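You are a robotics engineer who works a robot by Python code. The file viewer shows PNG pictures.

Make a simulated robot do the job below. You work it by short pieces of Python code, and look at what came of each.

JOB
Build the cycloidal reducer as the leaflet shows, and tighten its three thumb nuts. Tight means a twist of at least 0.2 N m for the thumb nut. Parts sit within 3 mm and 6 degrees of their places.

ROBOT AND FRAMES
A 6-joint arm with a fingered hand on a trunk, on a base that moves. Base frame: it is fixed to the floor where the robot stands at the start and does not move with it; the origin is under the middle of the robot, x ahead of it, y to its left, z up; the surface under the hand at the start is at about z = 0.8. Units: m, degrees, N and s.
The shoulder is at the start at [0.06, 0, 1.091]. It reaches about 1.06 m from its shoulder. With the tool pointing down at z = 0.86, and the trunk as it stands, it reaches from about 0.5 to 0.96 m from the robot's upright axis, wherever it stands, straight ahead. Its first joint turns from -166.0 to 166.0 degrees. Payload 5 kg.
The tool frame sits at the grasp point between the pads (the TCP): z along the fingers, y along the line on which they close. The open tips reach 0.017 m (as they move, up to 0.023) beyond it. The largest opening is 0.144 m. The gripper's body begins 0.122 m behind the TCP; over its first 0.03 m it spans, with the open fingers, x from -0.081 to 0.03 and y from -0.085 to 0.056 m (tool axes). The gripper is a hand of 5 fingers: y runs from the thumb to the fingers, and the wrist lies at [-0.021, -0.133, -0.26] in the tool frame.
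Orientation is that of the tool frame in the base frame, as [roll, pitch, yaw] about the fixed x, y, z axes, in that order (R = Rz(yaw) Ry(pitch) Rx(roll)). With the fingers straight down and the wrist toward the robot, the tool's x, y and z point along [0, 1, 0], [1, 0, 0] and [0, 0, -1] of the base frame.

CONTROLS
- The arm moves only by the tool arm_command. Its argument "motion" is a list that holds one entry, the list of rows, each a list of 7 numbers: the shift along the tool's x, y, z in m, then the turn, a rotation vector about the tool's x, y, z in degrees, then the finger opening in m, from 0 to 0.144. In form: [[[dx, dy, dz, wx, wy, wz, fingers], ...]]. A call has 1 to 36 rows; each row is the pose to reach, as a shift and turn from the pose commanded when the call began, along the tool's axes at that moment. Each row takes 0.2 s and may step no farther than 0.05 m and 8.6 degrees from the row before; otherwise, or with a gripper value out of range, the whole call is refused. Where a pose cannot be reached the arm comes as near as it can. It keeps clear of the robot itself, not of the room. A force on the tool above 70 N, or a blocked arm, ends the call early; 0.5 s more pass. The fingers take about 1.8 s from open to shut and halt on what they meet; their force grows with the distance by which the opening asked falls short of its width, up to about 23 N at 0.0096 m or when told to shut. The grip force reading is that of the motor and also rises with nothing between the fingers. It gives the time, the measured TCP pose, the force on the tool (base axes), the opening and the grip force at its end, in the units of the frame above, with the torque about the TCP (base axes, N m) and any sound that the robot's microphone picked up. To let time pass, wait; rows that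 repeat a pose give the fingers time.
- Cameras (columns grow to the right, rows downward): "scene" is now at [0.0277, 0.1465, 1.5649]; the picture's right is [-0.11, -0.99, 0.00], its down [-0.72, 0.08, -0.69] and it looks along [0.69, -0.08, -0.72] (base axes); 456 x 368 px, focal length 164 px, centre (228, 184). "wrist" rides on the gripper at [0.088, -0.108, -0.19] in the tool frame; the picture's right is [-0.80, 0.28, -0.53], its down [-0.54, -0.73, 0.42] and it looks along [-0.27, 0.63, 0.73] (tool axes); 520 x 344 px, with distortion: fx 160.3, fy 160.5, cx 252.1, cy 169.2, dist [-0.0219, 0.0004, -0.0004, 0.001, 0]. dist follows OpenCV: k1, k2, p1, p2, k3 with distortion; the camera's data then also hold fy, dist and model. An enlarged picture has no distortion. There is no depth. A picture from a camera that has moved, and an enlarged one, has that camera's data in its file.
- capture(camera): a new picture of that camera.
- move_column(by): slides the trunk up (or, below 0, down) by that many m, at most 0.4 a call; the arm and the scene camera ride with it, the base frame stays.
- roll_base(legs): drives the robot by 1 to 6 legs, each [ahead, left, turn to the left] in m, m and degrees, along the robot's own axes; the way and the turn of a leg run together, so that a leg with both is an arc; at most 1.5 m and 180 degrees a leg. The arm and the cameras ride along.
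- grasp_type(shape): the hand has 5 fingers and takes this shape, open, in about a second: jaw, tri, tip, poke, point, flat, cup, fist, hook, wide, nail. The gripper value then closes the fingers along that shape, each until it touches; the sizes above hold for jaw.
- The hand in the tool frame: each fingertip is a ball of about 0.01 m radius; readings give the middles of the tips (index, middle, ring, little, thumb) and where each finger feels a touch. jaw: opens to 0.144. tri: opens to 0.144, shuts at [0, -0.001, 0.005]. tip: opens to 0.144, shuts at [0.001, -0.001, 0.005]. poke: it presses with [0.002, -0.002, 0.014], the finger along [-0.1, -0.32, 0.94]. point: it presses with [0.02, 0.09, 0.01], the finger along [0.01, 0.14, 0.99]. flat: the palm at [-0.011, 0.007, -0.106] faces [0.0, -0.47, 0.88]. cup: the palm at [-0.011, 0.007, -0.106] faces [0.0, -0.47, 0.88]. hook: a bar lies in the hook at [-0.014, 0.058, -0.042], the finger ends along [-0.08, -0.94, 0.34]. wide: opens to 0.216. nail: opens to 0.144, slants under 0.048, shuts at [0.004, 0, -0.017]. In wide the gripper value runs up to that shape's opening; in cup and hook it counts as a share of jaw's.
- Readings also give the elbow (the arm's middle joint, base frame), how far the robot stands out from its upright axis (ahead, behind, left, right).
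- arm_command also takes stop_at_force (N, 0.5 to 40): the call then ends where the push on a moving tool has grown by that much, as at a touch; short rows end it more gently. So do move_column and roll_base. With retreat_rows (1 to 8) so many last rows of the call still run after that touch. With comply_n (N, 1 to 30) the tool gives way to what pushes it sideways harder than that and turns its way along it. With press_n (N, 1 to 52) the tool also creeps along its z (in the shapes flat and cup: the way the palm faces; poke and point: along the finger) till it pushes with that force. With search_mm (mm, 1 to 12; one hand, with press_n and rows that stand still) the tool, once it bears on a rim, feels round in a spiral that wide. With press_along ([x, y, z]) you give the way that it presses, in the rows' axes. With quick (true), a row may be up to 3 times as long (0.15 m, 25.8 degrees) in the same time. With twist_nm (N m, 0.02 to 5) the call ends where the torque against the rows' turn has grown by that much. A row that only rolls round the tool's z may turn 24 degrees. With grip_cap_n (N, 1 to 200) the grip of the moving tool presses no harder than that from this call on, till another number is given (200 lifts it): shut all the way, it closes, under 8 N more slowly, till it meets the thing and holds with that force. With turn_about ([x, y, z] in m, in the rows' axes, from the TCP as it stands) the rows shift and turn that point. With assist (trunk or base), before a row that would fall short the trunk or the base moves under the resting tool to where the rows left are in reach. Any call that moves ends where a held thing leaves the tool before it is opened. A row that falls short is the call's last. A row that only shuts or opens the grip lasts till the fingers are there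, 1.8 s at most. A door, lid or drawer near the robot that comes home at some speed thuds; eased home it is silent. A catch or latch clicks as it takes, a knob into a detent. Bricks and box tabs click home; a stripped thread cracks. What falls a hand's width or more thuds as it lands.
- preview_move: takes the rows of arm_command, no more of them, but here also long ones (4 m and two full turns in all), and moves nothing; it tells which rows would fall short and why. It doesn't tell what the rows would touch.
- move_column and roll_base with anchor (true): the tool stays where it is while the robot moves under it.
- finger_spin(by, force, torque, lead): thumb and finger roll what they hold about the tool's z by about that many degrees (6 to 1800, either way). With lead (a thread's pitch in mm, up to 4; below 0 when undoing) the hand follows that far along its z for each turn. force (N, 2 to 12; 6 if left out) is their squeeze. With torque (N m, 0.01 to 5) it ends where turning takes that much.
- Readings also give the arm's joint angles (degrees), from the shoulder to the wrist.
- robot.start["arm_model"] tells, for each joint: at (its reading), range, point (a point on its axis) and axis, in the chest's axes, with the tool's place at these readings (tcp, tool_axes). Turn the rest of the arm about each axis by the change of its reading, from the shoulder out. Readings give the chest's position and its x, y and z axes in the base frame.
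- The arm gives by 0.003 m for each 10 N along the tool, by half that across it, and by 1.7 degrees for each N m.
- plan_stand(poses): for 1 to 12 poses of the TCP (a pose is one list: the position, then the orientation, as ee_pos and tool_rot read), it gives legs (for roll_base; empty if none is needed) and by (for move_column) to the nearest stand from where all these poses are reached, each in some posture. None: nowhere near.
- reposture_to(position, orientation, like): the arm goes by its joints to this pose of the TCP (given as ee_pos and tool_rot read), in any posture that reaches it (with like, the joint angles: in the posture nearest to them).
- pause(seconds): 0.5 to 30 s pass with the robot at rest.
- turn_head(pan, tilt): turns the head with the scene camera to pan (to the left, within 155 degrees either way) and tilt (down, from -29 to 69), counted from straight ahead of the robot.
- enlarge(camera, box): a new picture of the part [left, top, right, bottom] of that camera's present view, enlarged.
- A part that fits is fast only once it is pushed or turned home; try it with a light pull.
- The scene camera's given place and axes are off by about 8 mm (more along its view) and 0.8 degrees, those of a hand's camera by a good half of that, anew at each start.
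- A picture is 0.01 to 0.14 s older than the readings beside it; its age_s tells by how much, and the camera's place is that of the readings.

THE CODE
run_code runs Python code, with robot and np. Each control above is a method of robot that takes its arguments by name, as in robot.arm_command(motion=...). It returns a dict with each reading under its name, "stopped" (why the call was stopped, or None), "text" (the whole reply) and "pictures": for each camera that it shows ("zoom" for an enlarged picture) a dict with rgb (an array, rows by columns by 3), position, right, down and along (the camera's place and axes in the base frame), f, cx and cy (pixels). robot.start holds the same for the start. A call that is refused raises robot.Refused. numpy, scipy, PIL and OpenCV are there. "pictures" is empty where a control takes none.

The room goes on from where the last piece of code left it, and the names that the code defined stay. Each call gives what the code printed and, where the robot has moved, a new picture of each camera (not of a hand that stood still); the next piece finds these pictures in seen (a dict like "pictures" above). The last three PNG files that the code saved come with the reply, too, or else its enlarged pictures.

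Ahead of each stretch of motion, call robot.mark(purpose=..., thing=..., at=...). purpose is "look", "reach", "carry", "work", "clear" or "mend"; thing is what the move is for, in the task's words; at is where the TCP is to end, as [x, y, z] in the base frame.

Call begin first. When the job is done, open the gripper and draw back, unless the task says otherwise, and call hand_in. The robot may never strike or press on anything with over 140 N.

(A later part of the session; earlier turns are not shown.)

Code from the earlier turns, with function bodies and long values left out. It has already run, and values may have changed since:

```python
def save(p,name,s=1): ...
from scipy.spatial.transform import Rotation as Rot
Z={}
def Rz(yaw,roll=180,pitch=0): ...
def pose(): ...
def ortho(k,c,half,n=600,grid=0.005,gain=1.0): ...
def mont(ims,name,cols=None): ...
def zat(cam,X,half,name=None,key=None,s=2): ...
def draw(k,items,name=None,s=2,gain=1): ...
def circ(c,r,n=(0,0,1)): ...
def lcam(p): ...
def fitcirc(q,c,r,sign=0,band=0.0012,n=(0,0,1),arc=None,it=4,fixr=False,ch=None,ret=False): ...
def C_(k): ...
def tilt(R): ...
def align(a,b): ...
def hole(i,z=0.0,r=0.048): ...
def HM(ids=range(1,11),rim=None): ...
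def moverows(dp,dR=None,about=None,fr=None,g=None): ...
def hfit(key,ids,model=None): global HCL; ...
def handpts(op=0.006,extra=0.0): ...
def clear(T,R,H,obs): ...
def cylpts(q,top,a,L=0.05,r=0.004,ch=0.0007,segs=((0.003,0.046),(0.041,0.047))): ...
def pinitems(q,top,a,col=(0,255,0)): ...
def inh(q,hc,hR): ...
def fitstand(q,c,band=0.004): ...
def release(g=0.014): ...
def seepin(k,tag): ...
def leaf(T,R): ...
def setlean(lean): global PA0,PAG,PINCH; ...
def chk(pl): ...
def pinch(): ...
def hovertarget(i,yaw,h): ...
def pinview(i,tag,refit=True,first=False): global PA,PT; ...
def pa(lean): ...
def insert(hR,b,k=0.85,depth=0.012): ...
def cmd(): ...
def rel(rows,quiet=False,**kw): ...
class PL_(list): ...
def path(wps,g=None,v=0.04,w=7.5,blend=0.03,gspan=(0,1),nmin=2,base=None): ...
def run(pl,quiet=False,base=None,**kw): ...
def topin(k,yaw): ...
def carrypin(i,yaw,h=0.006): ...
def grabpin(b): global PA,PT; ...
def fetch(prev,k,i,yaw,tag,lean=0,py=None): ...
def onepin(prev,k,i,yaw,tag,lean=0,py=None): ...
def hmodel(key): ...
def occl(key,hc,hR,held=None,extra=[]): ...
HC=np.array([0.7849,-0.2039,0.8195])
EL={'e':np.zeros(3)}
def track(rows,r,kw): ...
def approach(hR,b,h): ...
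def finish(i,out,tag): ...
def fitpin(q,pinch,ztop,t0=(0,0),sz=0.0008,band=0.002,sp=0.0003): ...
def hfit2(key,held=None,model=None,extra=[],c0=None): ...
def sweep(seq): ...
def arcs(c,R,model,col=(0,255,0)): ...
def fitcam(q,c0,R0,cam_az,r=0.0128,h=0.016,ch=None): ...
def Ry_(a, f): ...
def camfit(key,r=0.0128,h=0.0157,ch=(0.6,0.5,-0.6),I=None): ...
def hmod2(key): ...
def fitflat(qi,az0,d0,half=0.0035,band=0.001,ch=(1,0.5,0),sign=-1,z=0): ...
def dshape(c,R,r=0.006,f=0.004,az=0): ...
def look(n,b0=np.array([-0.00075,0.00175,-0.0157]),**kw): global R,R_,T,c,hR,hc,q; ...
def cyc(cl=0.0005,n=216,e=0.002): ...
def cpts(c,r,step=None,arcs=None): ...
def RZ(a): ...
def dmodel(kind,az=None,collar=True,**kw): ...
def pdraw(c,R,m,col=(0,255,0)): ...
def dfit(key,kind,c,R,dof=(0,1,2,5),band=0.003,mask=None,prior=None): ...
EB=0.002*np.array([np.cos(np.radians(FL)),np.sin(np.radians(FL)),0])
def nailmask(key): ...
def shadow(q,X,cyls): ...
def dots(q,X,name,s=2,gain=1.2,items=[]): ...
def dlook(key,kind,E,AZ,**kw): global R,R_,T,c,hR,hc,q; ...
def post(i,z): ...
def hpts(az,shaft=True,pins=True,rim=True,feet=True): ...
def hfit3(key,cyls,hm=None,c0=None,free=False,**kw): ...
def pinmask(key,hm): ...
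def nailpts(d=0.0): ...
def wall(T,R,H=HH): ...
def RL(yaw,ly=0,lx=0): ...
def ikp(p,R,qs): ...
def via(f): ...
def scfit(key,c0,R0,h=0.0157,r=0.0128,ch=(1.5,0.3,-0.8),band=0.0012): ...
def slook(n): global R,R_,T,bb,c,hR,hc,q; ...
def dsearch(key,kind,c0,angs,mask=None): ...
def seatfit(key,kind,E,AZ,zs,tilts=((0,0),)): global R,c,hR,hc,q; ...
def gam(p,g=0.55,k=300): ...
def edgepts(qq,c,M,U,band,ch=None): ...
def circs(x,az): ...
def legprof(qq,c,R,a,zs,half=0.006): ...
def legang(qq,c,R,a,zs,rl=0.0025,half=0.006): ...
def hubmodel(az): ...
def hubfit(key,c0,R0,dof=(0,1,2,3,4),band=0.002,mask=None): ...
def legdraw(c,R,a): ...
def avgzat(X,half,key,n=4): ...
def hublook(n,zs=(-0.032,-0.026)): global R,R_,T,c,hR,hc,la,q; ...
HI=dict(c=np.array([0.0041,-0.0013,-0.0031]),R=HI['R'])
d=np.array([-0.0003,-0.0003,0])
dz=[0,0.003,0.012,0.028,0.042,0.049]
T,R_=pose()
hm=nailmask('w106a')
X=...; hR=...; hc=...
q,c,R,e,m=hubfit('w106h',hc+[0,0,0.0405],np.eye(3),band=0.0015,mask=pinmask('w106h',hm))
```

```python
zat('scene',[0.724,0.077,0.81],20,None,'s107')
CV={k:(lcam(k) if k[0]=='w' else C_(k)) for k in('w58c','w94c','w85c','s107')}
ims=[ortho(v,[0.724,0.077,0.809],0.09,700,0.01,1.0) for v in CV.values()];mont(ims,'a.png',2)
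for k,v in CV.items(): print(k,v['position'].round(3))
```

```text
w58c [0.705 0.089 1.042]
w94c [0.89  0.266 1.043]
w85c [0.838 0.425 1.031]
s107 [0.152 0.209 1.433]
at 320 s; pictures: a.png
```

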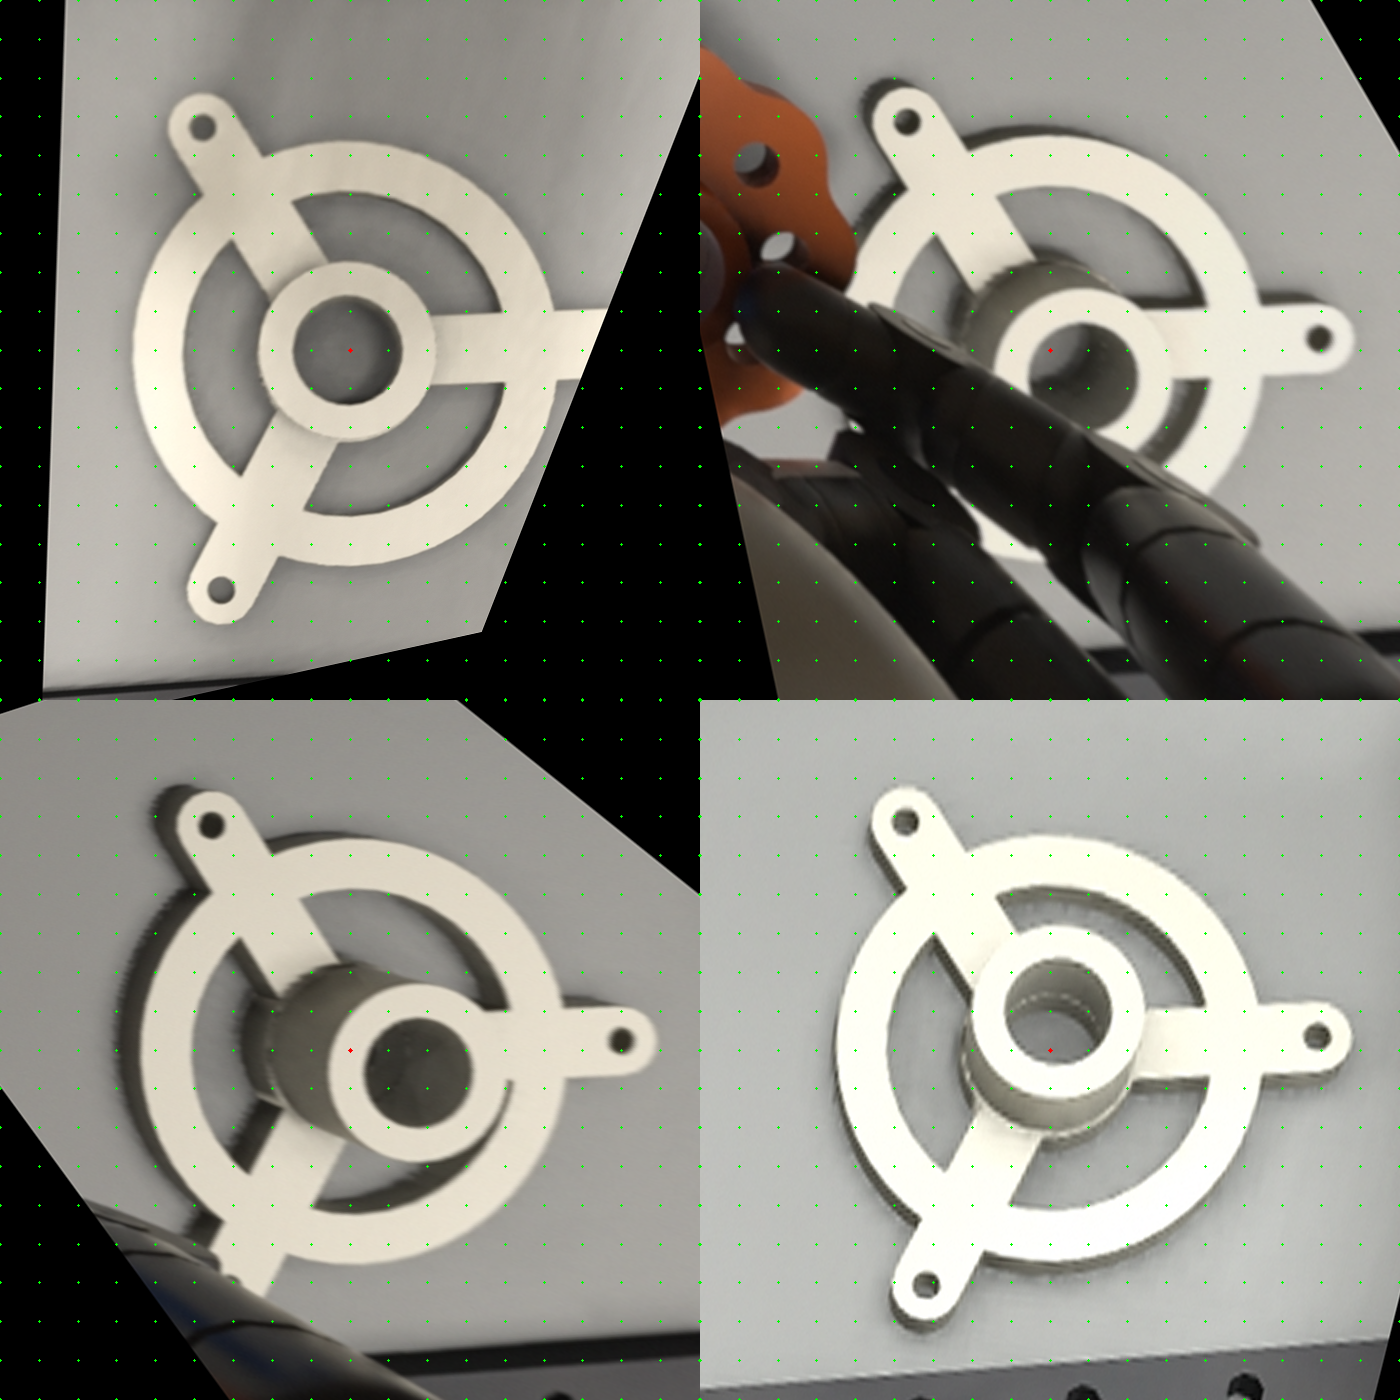

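```python
CP=dict(ro=0.055,ri=0.042,rh=0.0034,rt=0.009,rb=0.0135,rB=0.022,h=0.010)
def cmodel(boss=True,az=None,**kw):
    d=dict(CP,**kw);m=[(*cpts((0,0,0),d['ro'],2.5,[(13+120*i,107+120*i)]),0) for i in range(3)]+[(*cpts((0,0,0),d['ri'],3,[(16+120*i,104+120*i)]),0) for i in range(3)]
    for i in range(3):
        p=RZ(120*i)@[0.0689,0,0];m+=[(*cpts(p,d['rh'],15),0),(*cpts(p,d['rt'],10,[(120*i-90,120*i+91)]),0)]
    if boss: m+=[(*cpts((0,0,d['h']),d['rb'],5),0),(*cpts((0,0,d['h']),d['rB'],4),0)]
    return m
for k in ('w58c','w85c','s107','w94c'):
    v=CV[k];c_,R2,e,sd=fitpts(v,(0.7238,0.0768,0.809),RZ(32.5),cmodel(False),band=0.0025,it=4,dof=(0,1,5));c_,R2,e,sd=fitpts(v,c_,R2,cmodel(False),band=0.001,it=5,dof=(0,1,2,5));qi=inh(v,c_,R2)
    A=[(13,107),(133,227),(253,347)]
    print(k,c_,round(np.degrees(np.arctan2(R2[1,0],R2[0,0])),2),e,'ro',fitcirc(qi,(0,0,0),0.055,arc=A)[1].round(5),'ri',fitcirc(qi,(0,0,0),0.042,arc=A)[1].round(5),'hole',[np.r_[x[0][:2],x[1]].round(5) for x in [fitcirc(qi,(0.0689,0,0),0.0034,band=0.0008)]],'tab',fitcirc(qi,(0.0689,0,0),0.009,arc=[(-90,90)])[1].round(5))
    print('   boss',[(h,np.round(np.r_[x[0][:2],x[1]]*1000,2)) for h in (0.009,0.010,0.011) for x in [fitcirc(qi,(0,0,h),0.0135,band=0.002)]],np.round(fitcirc(qi,(0,0,0.010),0.022)[1]*1000,2))
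    if k=='w58c': cc0=c_;Rc0_=R2
```

```text
w58c [0.7231 0.0781 0.808 ] 32.28 (0.059, 290) ro 0.05494 ri 0.04204 hole [array([0.0692, 0.    , 0.0034])] tab 0.00887
   boss [(0.009, array([ 0.07, -0.18, 13.61])), (0.01, array([ 0.03, -0.1 , 13.55])), (0.011, array([-0.01, -0.02, 13.49]))] 22.02
w85c [0.7233 0.075  0.8083] 32.18 (0.046, 322) ro 0.055 ri 0.04196 hole [array([ 0.0689, -0.0001,  0.0034])] tab 0.00892
   boss [(0.009, array([-1.54, -1.21, 13.53])), (0.01, array([-0.21, -0.1 , 13.47])), (0.011, array([ 1.13,  1.01, 13.41]))] 21.98
s107 [0.7257 0.0768 0.8076] 32.48 (0.074, 333) ro 0.05493 ri 0.04203 hole [array([0.0692, 0.0001, 0.0035])] tab 0.00872
   boss [(0.009, array([ 0.72, -0.75, 13.62])), (0.01, array([ 0.04, -0.06, 13.6 ])), (0.011, array([-0.63,  0.62, 13.58]))] 21.94
w94c [0.7244 0.0771 0.8092] 32.19 (0.034, 297) ro 0.05499 ri 0.04187 hole [array([ 0.069 , -0.    ,  0.0034])] tab 0.00879
   boss [(0.009, array([-1.04, -0.42, 13.48])), (0.01, array([ 0.03, -0.1 , 13.42])), (0.011, array([ 1.11,  0.22, 13.36]))] 22.08
at 320 s; pictures: none, as the robot has not moved
```

```python
ccv=np.array([0.7240,0.0768,0.8085]);YC_=32.25;Rcv=Rz(YC_);Tc=np.array([ccv[0],ccv[1],0.826])-Rcv@np.array([0.0018,0,0])
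pl=path([(np.array([0.755,-0.08,0.905]),Rz(26)),(Tc+[0.003,-0.012,0.04],Rz(YC_-0.5)),(Tc,Rcv)],g=0.047,v=0.035,blend=0.025);chk(pl)
robot.mark(purpose='reach',thing='cover',at=[float(Tc[0]),float(Tc[1]),0.8025])
r=run(pl)
T,R_=pose();zat('wrist',ccv+[0,0,0.005],85,None,'w108a')
def cfit(key,c,R,dof=(0,1,2,5),band=0.003,mask=None):
    q=lcam(key);hm=mask or nailmask(key)
    def mk(u0,X): return hm(u0,X)&shadow(q,X,[(c,0.0225,c[2]+0.001,c[2]+0.0092)])
    c1,R,e,sd=fitpts(q,c,R,cmodel(),band=band,it=4,dof=(0,1,5),mask=mk);c1,R,e,sd=fitpts(q,c1,R,cmodel(),band=0.001,it=6,dof=dof,mask=mk);return q,c1,R,e
q,c,R,e=cfit('w108a',ccv,RZ(32.25));print(c,np.degrees(Rot.from_matrix(R).as_rotvec()).round(2),e,'in tool',(R_.T@(c-T)*1000).round(1))
draw(q,pdraw(c,R,cmodel()),'a.png',2,1.1);zat('wrist',HC+[0,0,0.03],30,'b.png','w108h');
```

```text
n 11 end [-15.  11. 114. -63.  62.  84.   0.] j4max 114.0 j6min 60.0 step 5.0 leaflet 60
   landed off by [-0.7  0.6  0.8] [ 0.13 -0.39 -0.15]
t: 323.7 | ee_pos: [0.7218, 0.0764, 0.8268] | tool_rot: [179.9, -0.4, 32.1] | contact_force: [-0.2, 0.6, -0.4] | moment: [0.0, 0.0, -0.01] | opening: 0.0453 | grasp_force: 0.1 | joint angles: [-14.6, 11.0, 0.0, 114.1, -62.9, 61.4, 84.6] | joints allow a turn about the tool's z of: [160.0, -40.0]
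   index [ 0.0021  0.0341 -0.0149] thumb [ 0.0019 -0.0346 -0.0176] mid [ 0.002  -0.0003 -0.0163]
[0.7252 0.0765 0.8087] [ 0.    0.   32.38] (0.084, 375) in tool [ 2.8  1.7 18.1]
at 324 s; pictures: scene, wrist, a.png, b.png
```

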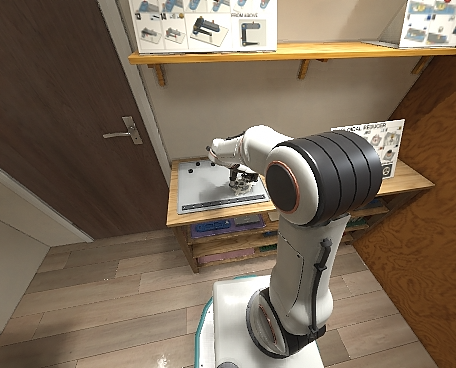

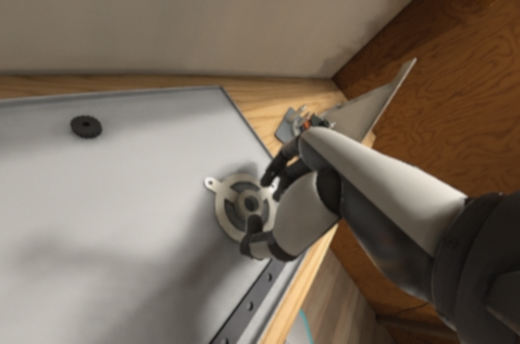

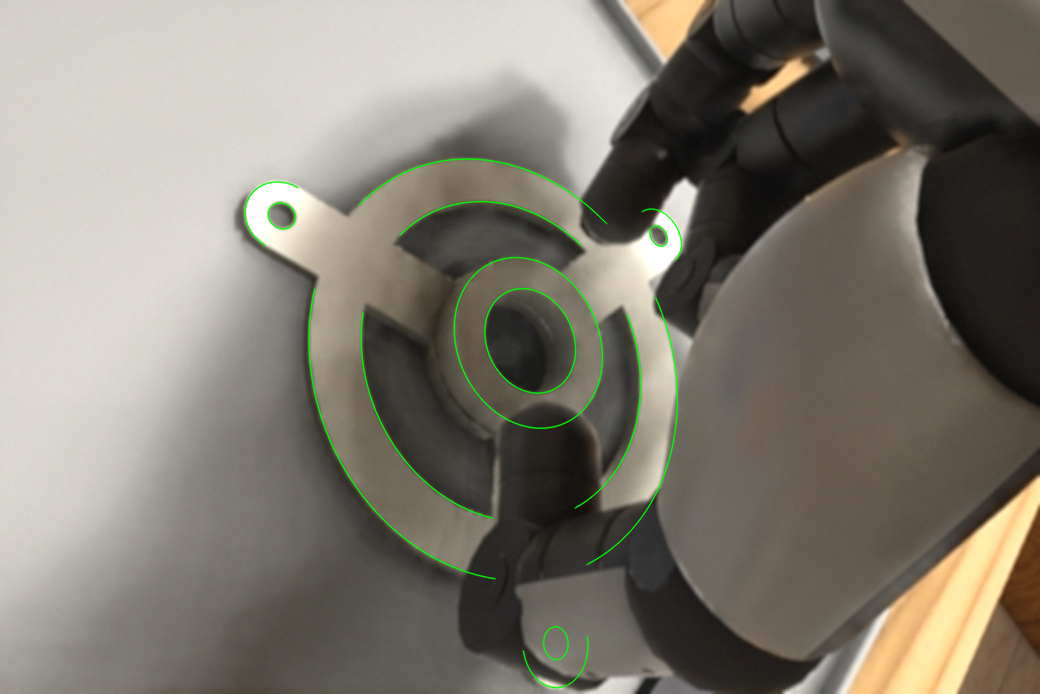

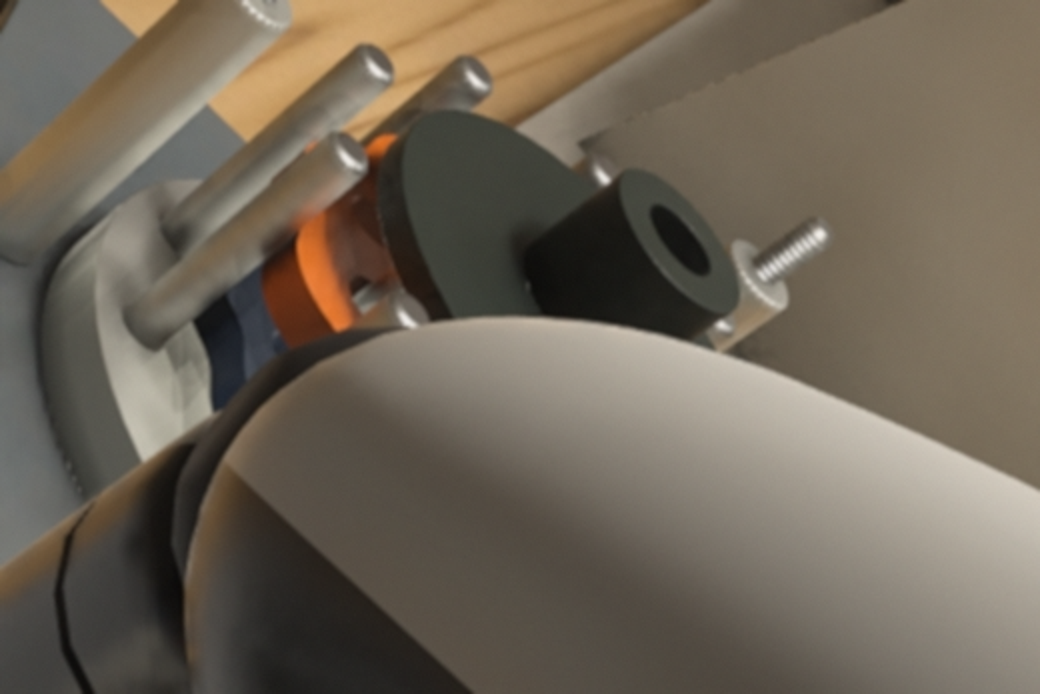

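```python
d=c-(T+R_@np.array([0.0017,0.0,0]));d[2]=0;d+=EL['e']*[0.5,0.5,0];print(d)
dz=[0.002,0.006,0.013,0.019,0.0225,0.0243]
r=run(moverows([d*min(1,(i+1)/2)-[0,0,z] for i,z in enumerate(dz)]),stop_at_force=2)
T,R_=pose();zat('wrist',ccv+[0,0,0.005],85,None,'w109a');q,c,R,e=cfit('w109a',c,R);print(c,np.degrees(Rot.from_matrix(R).as_rotvec()).round(2),e,'in tool',(R_.T@(c-T)*1000).round(1))
zat('wrist',c+[0,0,0.005],36,'a.png','w109b');
```

```text
[ 0.0016 -0.0005  0.    ]
t: 325.4 | ee_pos: [0.7236, 0.0746, 0.8024] | tool_rot: [179.9, -0.4, 32.1] | contact_force: [0.4, 0.1, 0.1] | moment: [-0.03, -0.02, 0.0] | opening: 0.0453 | grasp_force: 0.0 | touch: [-, -, -, -, [-0.0037, -0.0267, -0.0061]] | joint angles: [-14.3, 13.3, 0.0, 114.9, -63.9, 58.6, 88.2] | joints allow a turn about the tool's z of: [160.0, -40.0]
   index [ 0.0021  0.0341 -0.0149] thumb [ 0.0019 -0.0346 -0.0176] mid [ 0.002  -0.0003 -0.0163]
[0.7242 0.0765 0.8086] [ 0.    0.   32.41] (0.079, 287) in tool [ 1.6 -1.3 -6.2]
at 325 s; pictures: scene, wrist, a.png
```

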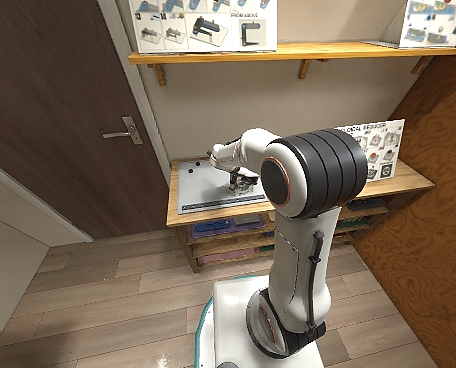

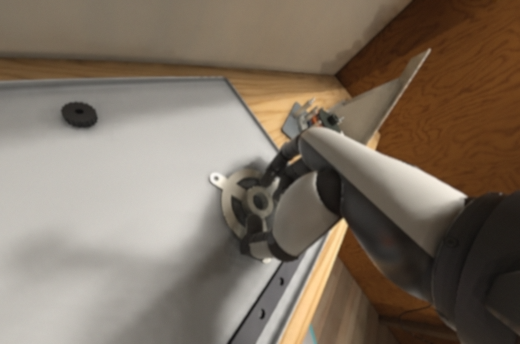

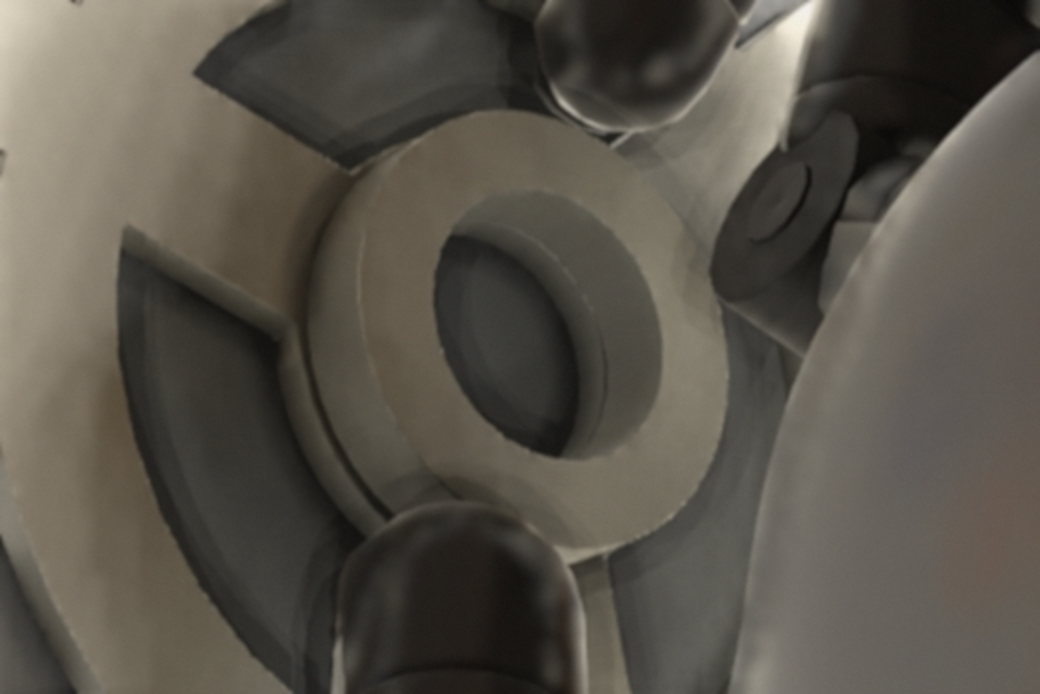

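```python
r=rel([[0,0,0,0,0,0,0.0]]*2,grip_cap_n=11)
T,R_=pose();zat('wrist',ccv+[0,0,0.005],85,None,'w110a');q,c,R,e=cfit('w110a',c,R,dof=(0,1,2,3,4,5));print(c,np.degrees(Rot.from_matrix(R).as_rotvec()).round(2),e,'in tool',(R_.T@(c-T)*1000).round(1))
zat('wrist',c+[0,0,0.005],36,'a.png','w110b');
```

```text
t: 326.7 | ee_pos: [0.7243, 0.0752, 0.8022] | tool_rot: [179.9, -0.4, 32.1] | contact_force: [0.3, 0.0, -0.2] | mean force: [-0.12, 0.03, 0.56] | moment: [-0.03, 0.01, 0.01] | opening: 0.04 | grasp_force: 10.6 | touch: [[-0.0004, 0.0225, -0.0147], -, -, -, [0.0022, -0.0203, -0.0165]] | joint angles: [-14.4, 13.3, 0.0, 114.9, -64.0, 58.6, 88.4] | joints allow a turn about the tool's z of: [160.0, -40.0]
   index [ 0.0018  0.0297 -0.0162] thumb [ 0.0027 -0.0294 -0.018 ] mid [ 0.0023  0.0002 -0.0171]
[0.7258 0.0744 0.809 ] [ 0.09 -0.13 34.  ] (0.072, 251) in tool [ 0.9  1.4 -6.8]
at 327 s; pictures: scene, wrist, a.png
```

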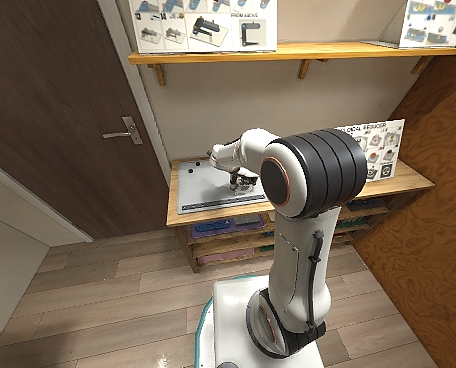

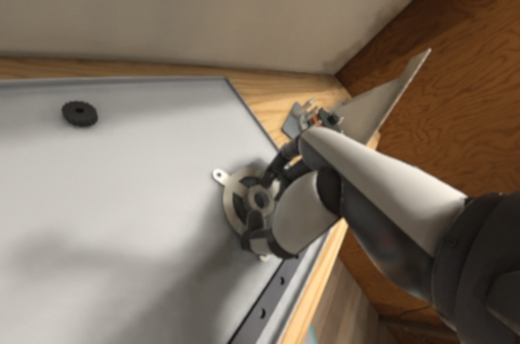

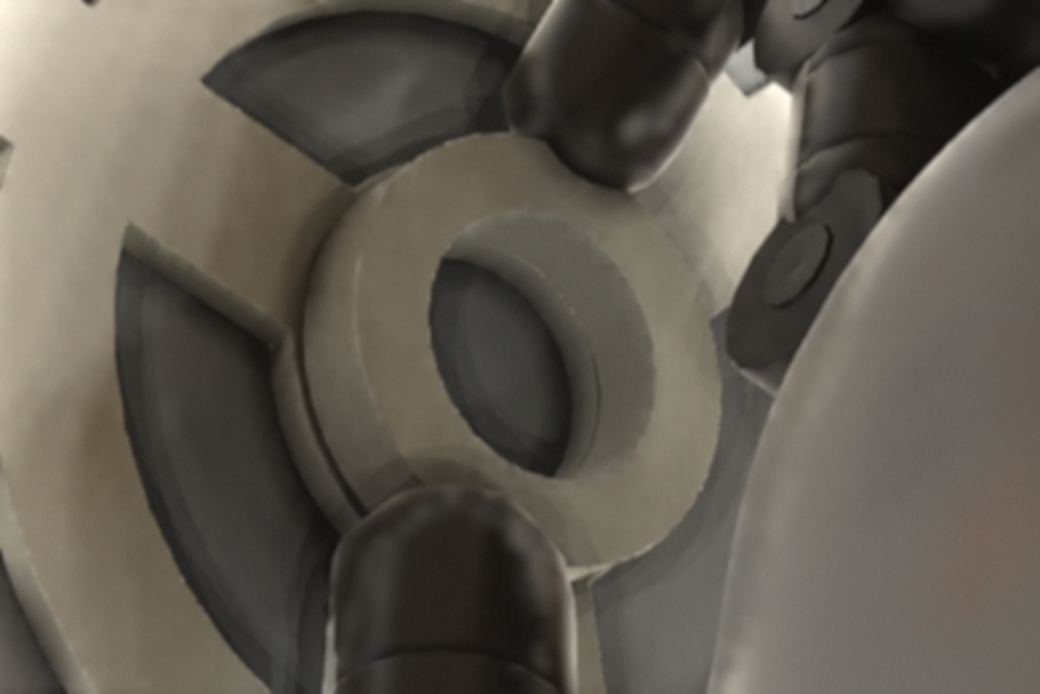

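```python
robot.mark(purpose='carry',thing='cover',at=[0.784,-0.205,0.859])
r=run(moverows([np.array([0,0,z]) for z in (0.003,0.009,0.018,0.025)]))
ct=R_.T@(c-T);T,R_=pose();zat('wrist',T+R_@ct,85,None,'w111a');q,c,R,e=cfit('w111a',T+R_@ct,R,dof=(0,1,2,3,4,5));print(c,np.degrees(Rot.from_matrix(R).as_rotvec()).round(2),tilt(R),e,'in tool',(R_.T@(c-T)*1000).round(1))
draw(q,pdraw(c,R,cmodel()),'a.png',2,1.1);
```

```text
t: 328.0 | ee_pos: [0.7229, 0.076, 0.8272] | tool_rot: [179.9, -0.4, 32.1] | contact_force: [0.3, -0.3, -1.3] | moment: [0.02, -0.01, 0.0] | opening: 0.0399 | grasp_force: 5.2 | touch: [[0.0019, 0.0221, -0.0157], -, -, -, [0.0012, -0.0201, -0.017]] | joint angles: [-14.5, 11.2, 0.0, 113.7, -62.9, 61.4, 84.5] | joints allow a turn about the tool's z of: [160.0, -40.0]
   index [ 0.0018  0.0297 -0.0162] thumb [ 0.0016 -0.0301 -0.018 ] mid [ 0.0017 -0.0002 -0.0171]
[0.7241 0.0754 0.834 ] [ 0.52  0.59 33.99] [ 0.7076 -0.323 ] (0.12, 248) in tool [ 0.7  1.2 -6.8]
at 328 s; pictures: scene, wrist, a.png
```

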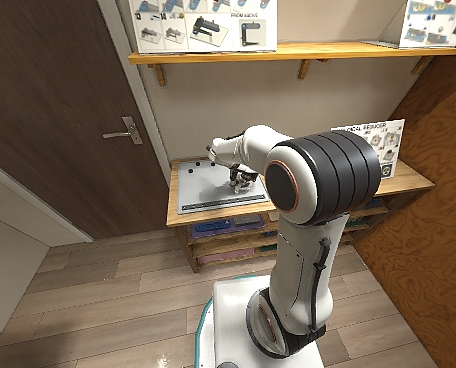

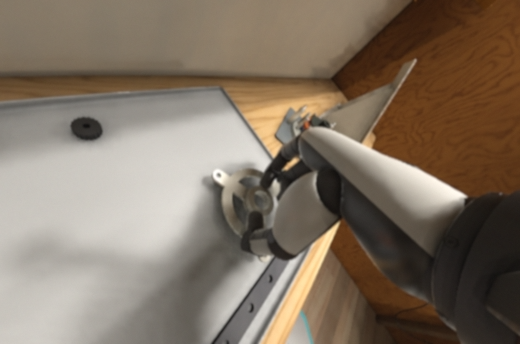

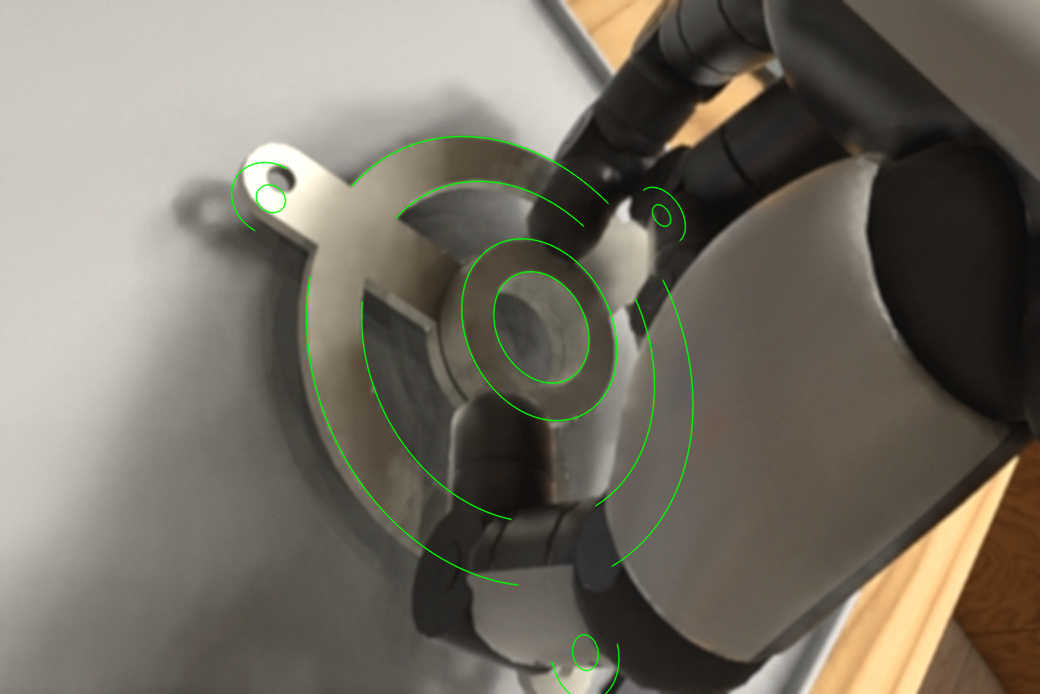

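```python
_cm=cmodel
def cmodel(boss=True,**kw):
    m=_cm(boss,**kw)
    for i in range(3):
        for s in(1,-1):
            for xs in(np.arange(0.024,0.040,0.0015),np.arange(0.056,0.069,0.0015)):
                m.append((np.stack([xs,s*0.009+0*xs,0*xs],1)@RZ(120*i).T,np.tile([0,s,0],(len(xs),1))@RZ(120*i).T,0))
    return m
def csearch(key,c0,R0,angs=(-6,-4,-2,0,2,4)):
    out=[cfit(key,c0,RZ(a)@R0,dof=(0,1,2,3,4,5),band=0.002) for a in angs]
    return min(out,key=lambda x:x[3][0]/x[3][1])
def yawof(R): return round(float(np.degrees(np.arctan2(R[1,0],R[0,0]))),2)
q,c,R,e=csearch('w111a',c,R);print(c,yawof(R),tilt(R),e,'in tool',(R_.T@(c-T)*1000).round(1))
draw(q,pdraw(c,R,cmodel()),'a.png',2,1.1);
_,c1,R1,e1=csearch('w110a',Z['w110a']['tcp']+Z['w110a']['R']@ct,R);print(yawof(R1),tilt(R1),e1,(Z['w110a']['R'].T@(c1-Z['w110a']['tcp'])*1000).round(1))
```

```text
[0.7242 0.0754 0.8335] 29.44 [ 0.0042 -0.7739] (0.09, 323) in tool [ 0.8  1.2 -6.3]
29.15 [-0.0699 -0.1724] (0.061, 325) [ 1.   1.3 -7. ]
at 328 s; pictures: a.png
```

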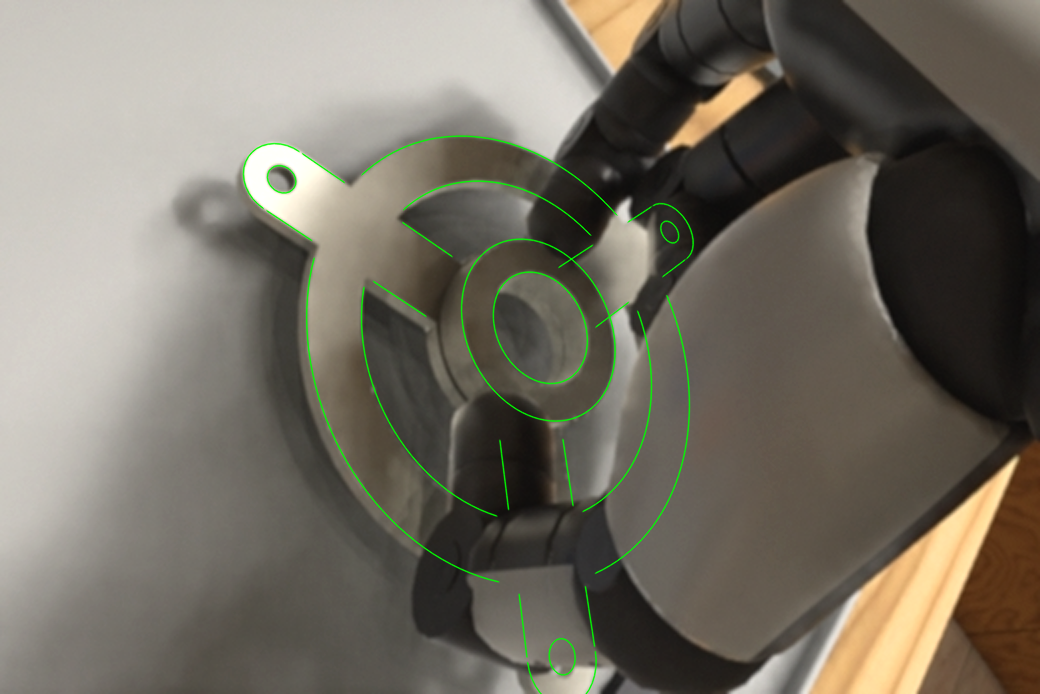

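```python
CI=dict(c=R_.T@(c-T),R=R_.T@R)
Rt=RZ(25.35)@CI['R'].T;Tt=HC+[0.0005,-0.0006,0.0585+0.005+0.004]-Rt@CI['c'];print(Tt,Rot.from_matrix(Rt).as_euler('xyz',degrees=True))
p0,Rc0=cmd()
pl=path([(np.array([0.735,0.02,0.888]),RZ(-1)@Rc0),(np.array([Tt[0]-0.001,Tt[1]+0.004,0.897]),Rt),(Tt,Rt)],v=0.022,blend=0.015)
chk(pl);print([tuple(map(float,p.round(3))) for p,R,g in pl])
robot.mark(purpose='carry',thing='cover',at=[float(a) for a in Tt-[0,0,0.0215]])
r=run(pl)
def clook(n,rim=True):
    global q,c,R,hc,hR,T,R_
    T,R_=pose();avgzat(T+[0,0,-0.015],88,n+'a',3);hm=nailmask(n+'a')
    q,c,R,e=csearch(n+'a',T+R_@CI['c'],R_@CI['R'],(-2,0,2))
    def cov(u0,X):
        ok=hm(u0,X)
        for dz in(0.0005,-0.0045):
            t=(c[2]+dz-X[:,2])/(q['position'][2]-X[:,2]);Y=(X+t[:,None]*(q['position']-X)-c)@R;rr=np.hypot(Y[:,0],Y[:,1]);hit=((rr>0.041)&(rr<0.056))|(rr<0.023)
            for i in range(3):
                W=Y@RZ(120*i);hit|=(W[:,0]>0)&(W[:,0]<0.079)&(np.abs(W[:,1])<0.01)
            ok&=~(hit&(t>0))
        return ok
    hc,hR,X=hfit3(n+'a',[(HC,0.039,HC[2]+0.035,HC[2]+0.042),(HC-EB,0.046,HC[2]+0.004,HC[2]+0.028)],cov,shaft=False)
    print('in tool',(R_.T@(c-T)*1000).round(1),e,'bottom',((c-hc-[0,0,0.004])*1000).round(2),'tilt',tilt(R).round(2),'turn',round(yawof(R)-25.35-yawof(hR),2))
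    dots(q,X,'a.png',items=pdraw(c,R,cmodel())+[(circ(hc+[0,0,0.0585],0.0129),(255,255,0))])
    zat('wrist',c+R@[0.0689,0,-0.006],20,None,n+'b');draw(lcam(n+'b'),[(circ(c+R@[0.0689,0,z],0.0034),(0,255,0)) for z in(0,-0.004)]+[(circ(hc+post(0,0.0543),0.002),(255,0,0))],'b.png',2)
clook('w112')
```

```text
[ 0.7841 -0.2039  0.8807] [179.2422   0.0077  28.0097]
n 17 end [ 16.  19.  95. -52.  51.  55.   0.] j4max 114.0 j6min 51.0 step 3.0 leaflet 45
[(0.725, 0.071, 0.832), (0.727, 0.058, 0.846), (0.73, 0.044, 0.862), (0.733, 0.03, 0.877), (0.736, 0.014, 0.888), (0.741, -0.006, 0.889), (0.745, -0.027, 0.89), (0.75, -0.047, 0.891), (0.754, -0.068, 0.892), (0.759, -0.088, 0.892), (0.763, -0.109, 0.893), (0.768, -0.129, 0.894), (0.772, -0.15, 0.895), (0.777, -0.17, 0.896), (0.781, -0.19, 0.896), (0.784, -0.202, 0.887), (0.784, -0.204, 0.881)]
   landed off by [-0.1 -0.3  0.5] [-0.35  0.14 -0.11]
t: 332.4 | ee_pos: [0.784, -0.2042, 0.8812] | tool_rot: [179.0, 0.3, 27.9] | contact_force: [0.0, 0.8, 0.0] | moment: [0.05, -0.01, -0.01] | opening: 0.0393 | grasp_force: 5.2 | touch: [[0.0015, 0.0234, -0.016], -, -, -, [0.0016, -0.0211, -0.0157]] | joint angles: [16.2, 19.0, 0.0, 95.3, -53.1, 52.0, 55.7] | joints allow a turn about the tool's z of: [90.0, -30.0]
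   index [ 0.0018  0.0297 -0.0162] thumb [ 0.0016 -0.0301 -0.018 ] mid [ 0.0017 -0.0002 -0.0171]
housing [ 0.7843 -0.2046  0.8196] [ 0.    0.   -0.02] (0.115, 173) sd [0.05 0.07 0.16]
in tool [ 0.7  1.4 -5.8] (0.086, 322) bottom [ 0.93 -0.38 63.42] tilt [-0.4   0.15] turn -0.11
at 332 s; pictures: scene, wrist, a.png, b.png
```

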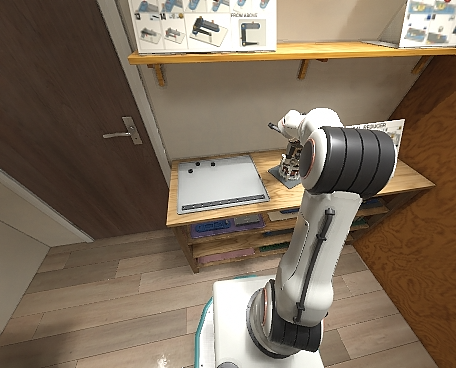

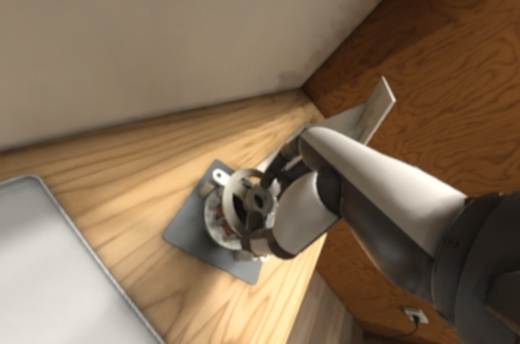

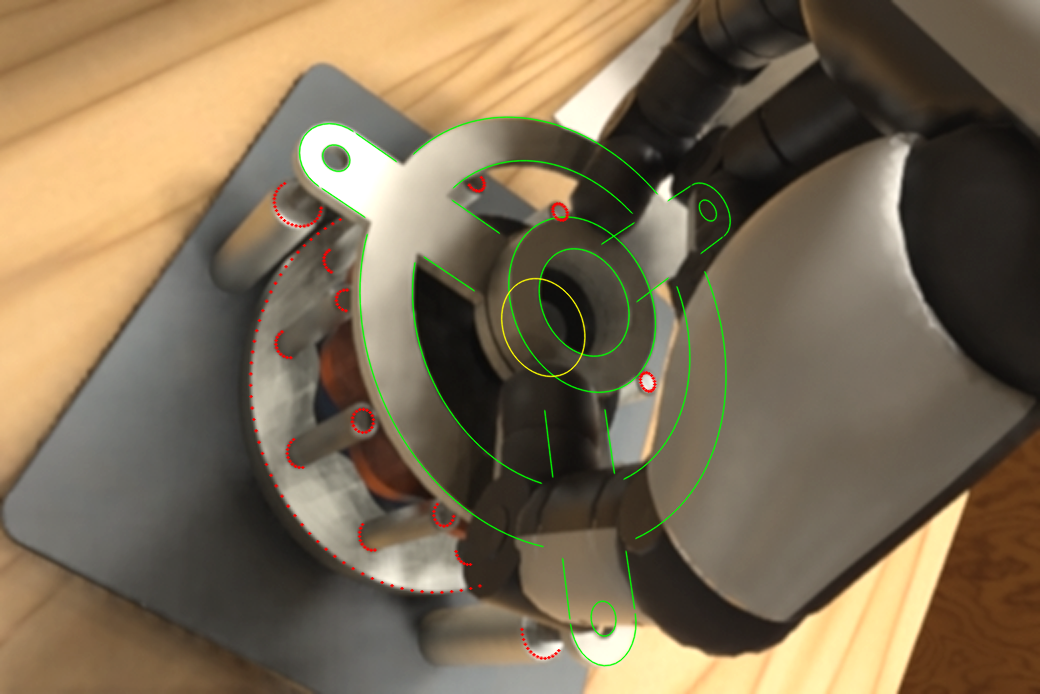

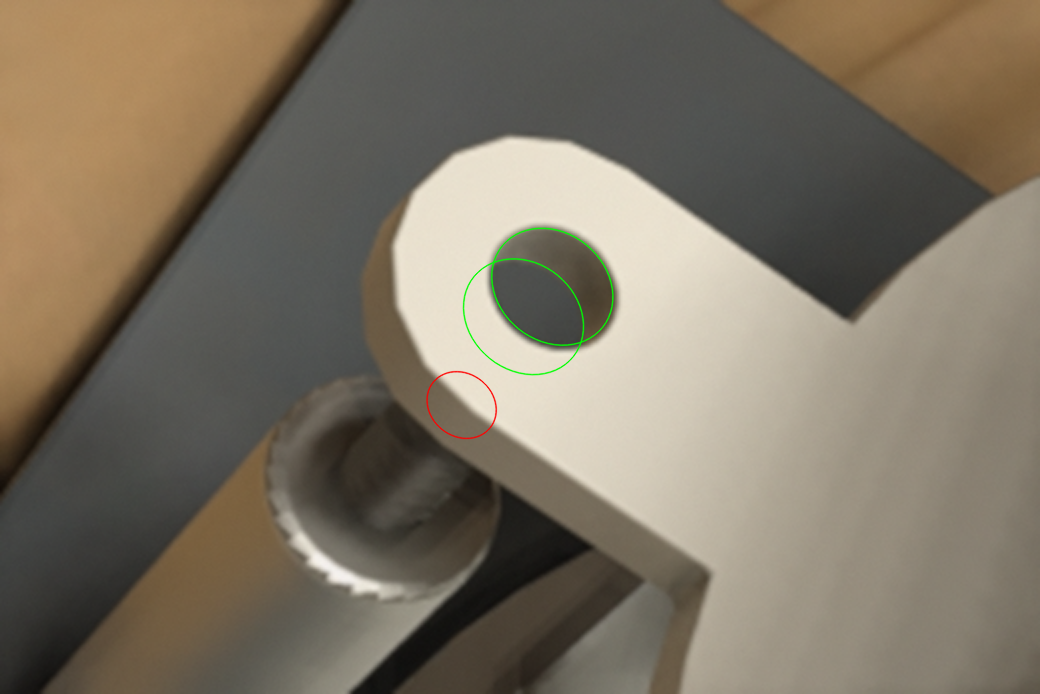

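```python
d=np.array([-0.0009,0.0002,0]);dz=[0.001,0.003,0.005,0.007,0.009,0.011,0.0135]
robot.mark(purpose='work',thing='cover',at=[0.783,-0.204,0.8598])
r=run(moverows([d*min(1,(i+1)/1.5)-[0,0,z] for i,z in enumerate(dz)],RZ(0.1)@align(R[:,2],[0,0,1]),c,fr=[0.5,1]),stop_at_force=2)
CI=dict(c=R_.T@(c-T),R=R_.T@R);clook('w113')
```

```text
t: 334.2 | ee_pos: [0.783, -0.2035, 0.8666] | tool_rot: [179.5, 0.5, 28.3] | contact_force: [0.7, -0.2, -1.5] | moment: [-0.04, 0.0, -0.05] | opening: 0.0394 | grasp_force: 5.7 | touch: [[0.0012, 0.0228, -0.0167], -, -, -, [0.0012, -0.021, -0.0158]] | joint angles: [16.3, 19.7, 0.0, 96.2, -53.0, 50.5, 56.6] | joints allow a turn about the tool's z of: [90.0, -30.0]
   index [ 0.0022  0.0309 -0.0162] thumb [ 0.0016 -0.0301 -0.018 ] mid [ 0.0019  0.0004 -0.0171]
housing [ 0.7846 -0.2045  0.8208] [0.   0.   0.38] (0.042, 86) sd [0.07 0.18 0.51]
in tool [ 0.8  1.2 -6. ] (0.06, 331) bottom [-0.35  0.43 47.81] tilt [-0.57 -0.51] turn -0.16
at 334 s; pictures: scene, wrist, a.png, b.png
```

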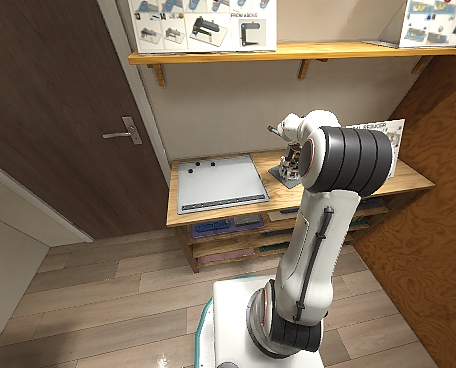

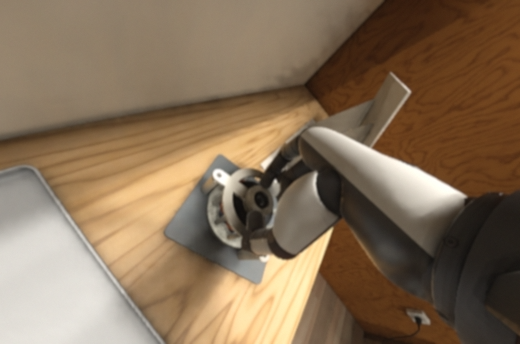

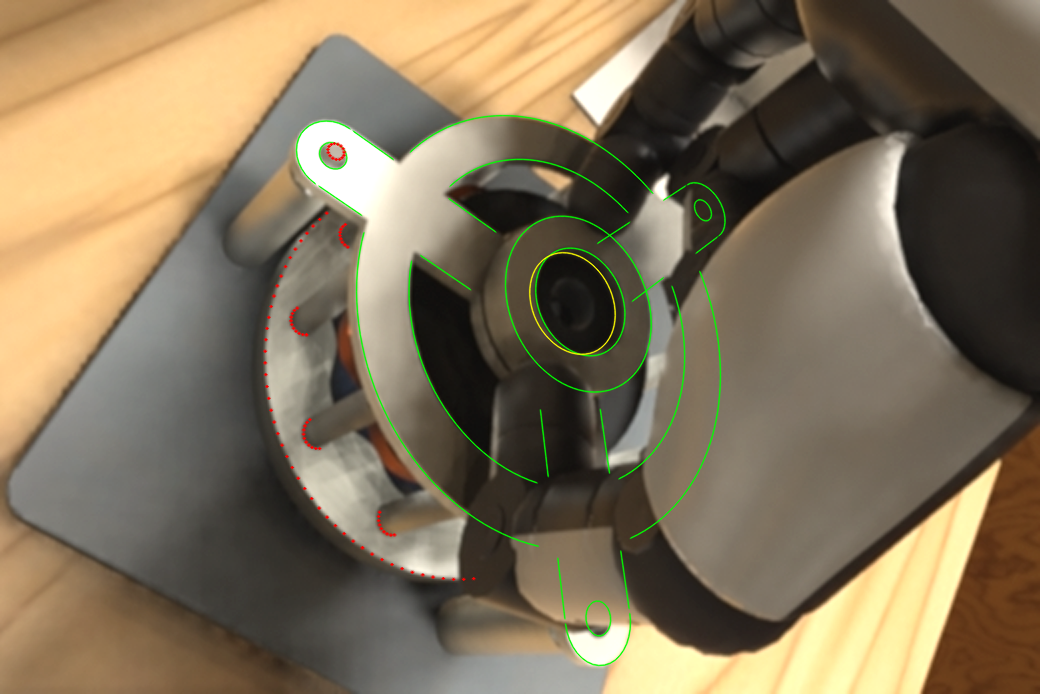

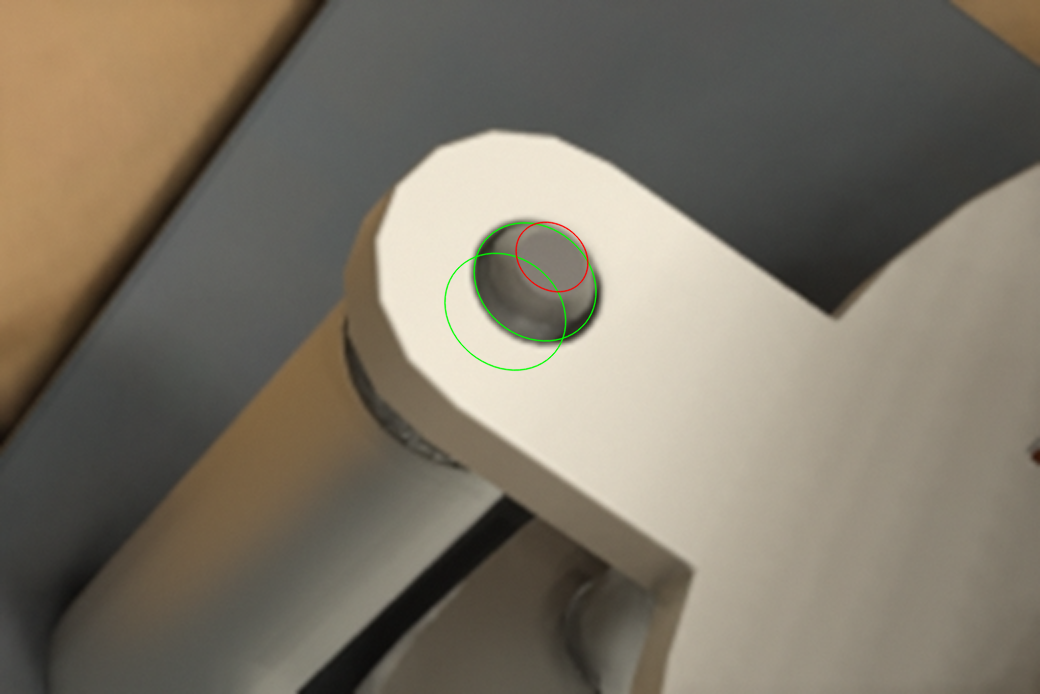

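```python
d=np.array([0.0001,-0.0001,0]);dz=[0.002,0.004,0.006,0.0075]
r=run(moverows([d-[0,0,z] for z in dz]),stop_at_force=2.5)
clook('w114')
```

```text
t: 335.3 | ee_pos: [0.7842, -0.2032, 0.8609] | tool_rot: [179.5, 0.5, 28.3] | contact_force: [-0.3, -0.4, 0.4] | moment: [0.03, 0.02, 0.04] | opening: 0.0394 | grasp_force: 4.9 | touch: [[0.001, 0.0225, -0.016], -, -, -, [0.0009, -0.0213, -0.0168]] | joint angles: [16.3, 20.1, 0.0, 96.6, -53.3, 49.8, 57.5] | joints allow a turn about the tool's z of: [90.0, -30.0]
   index [ 0.0022  0.0309 -0.0162] thumb [ 0.0016 -0.0301 -0.018 ] mid [ 0.0019  0.0004 -0.0171]
housing [ 0.7855 -0.2047  0.8195] [ 0.    0.   -0.07] (0.059, 78) sd [0.07 0.14 0.34]
in tool [ 0.6  1.1 -6.4] (0.083, 327) bottom [-0.22  0.81 43.82] tilt [ 0.2  -0.21] turn 0.03
at 335 s; pictures: scene, wrist, a.png, b.png
```

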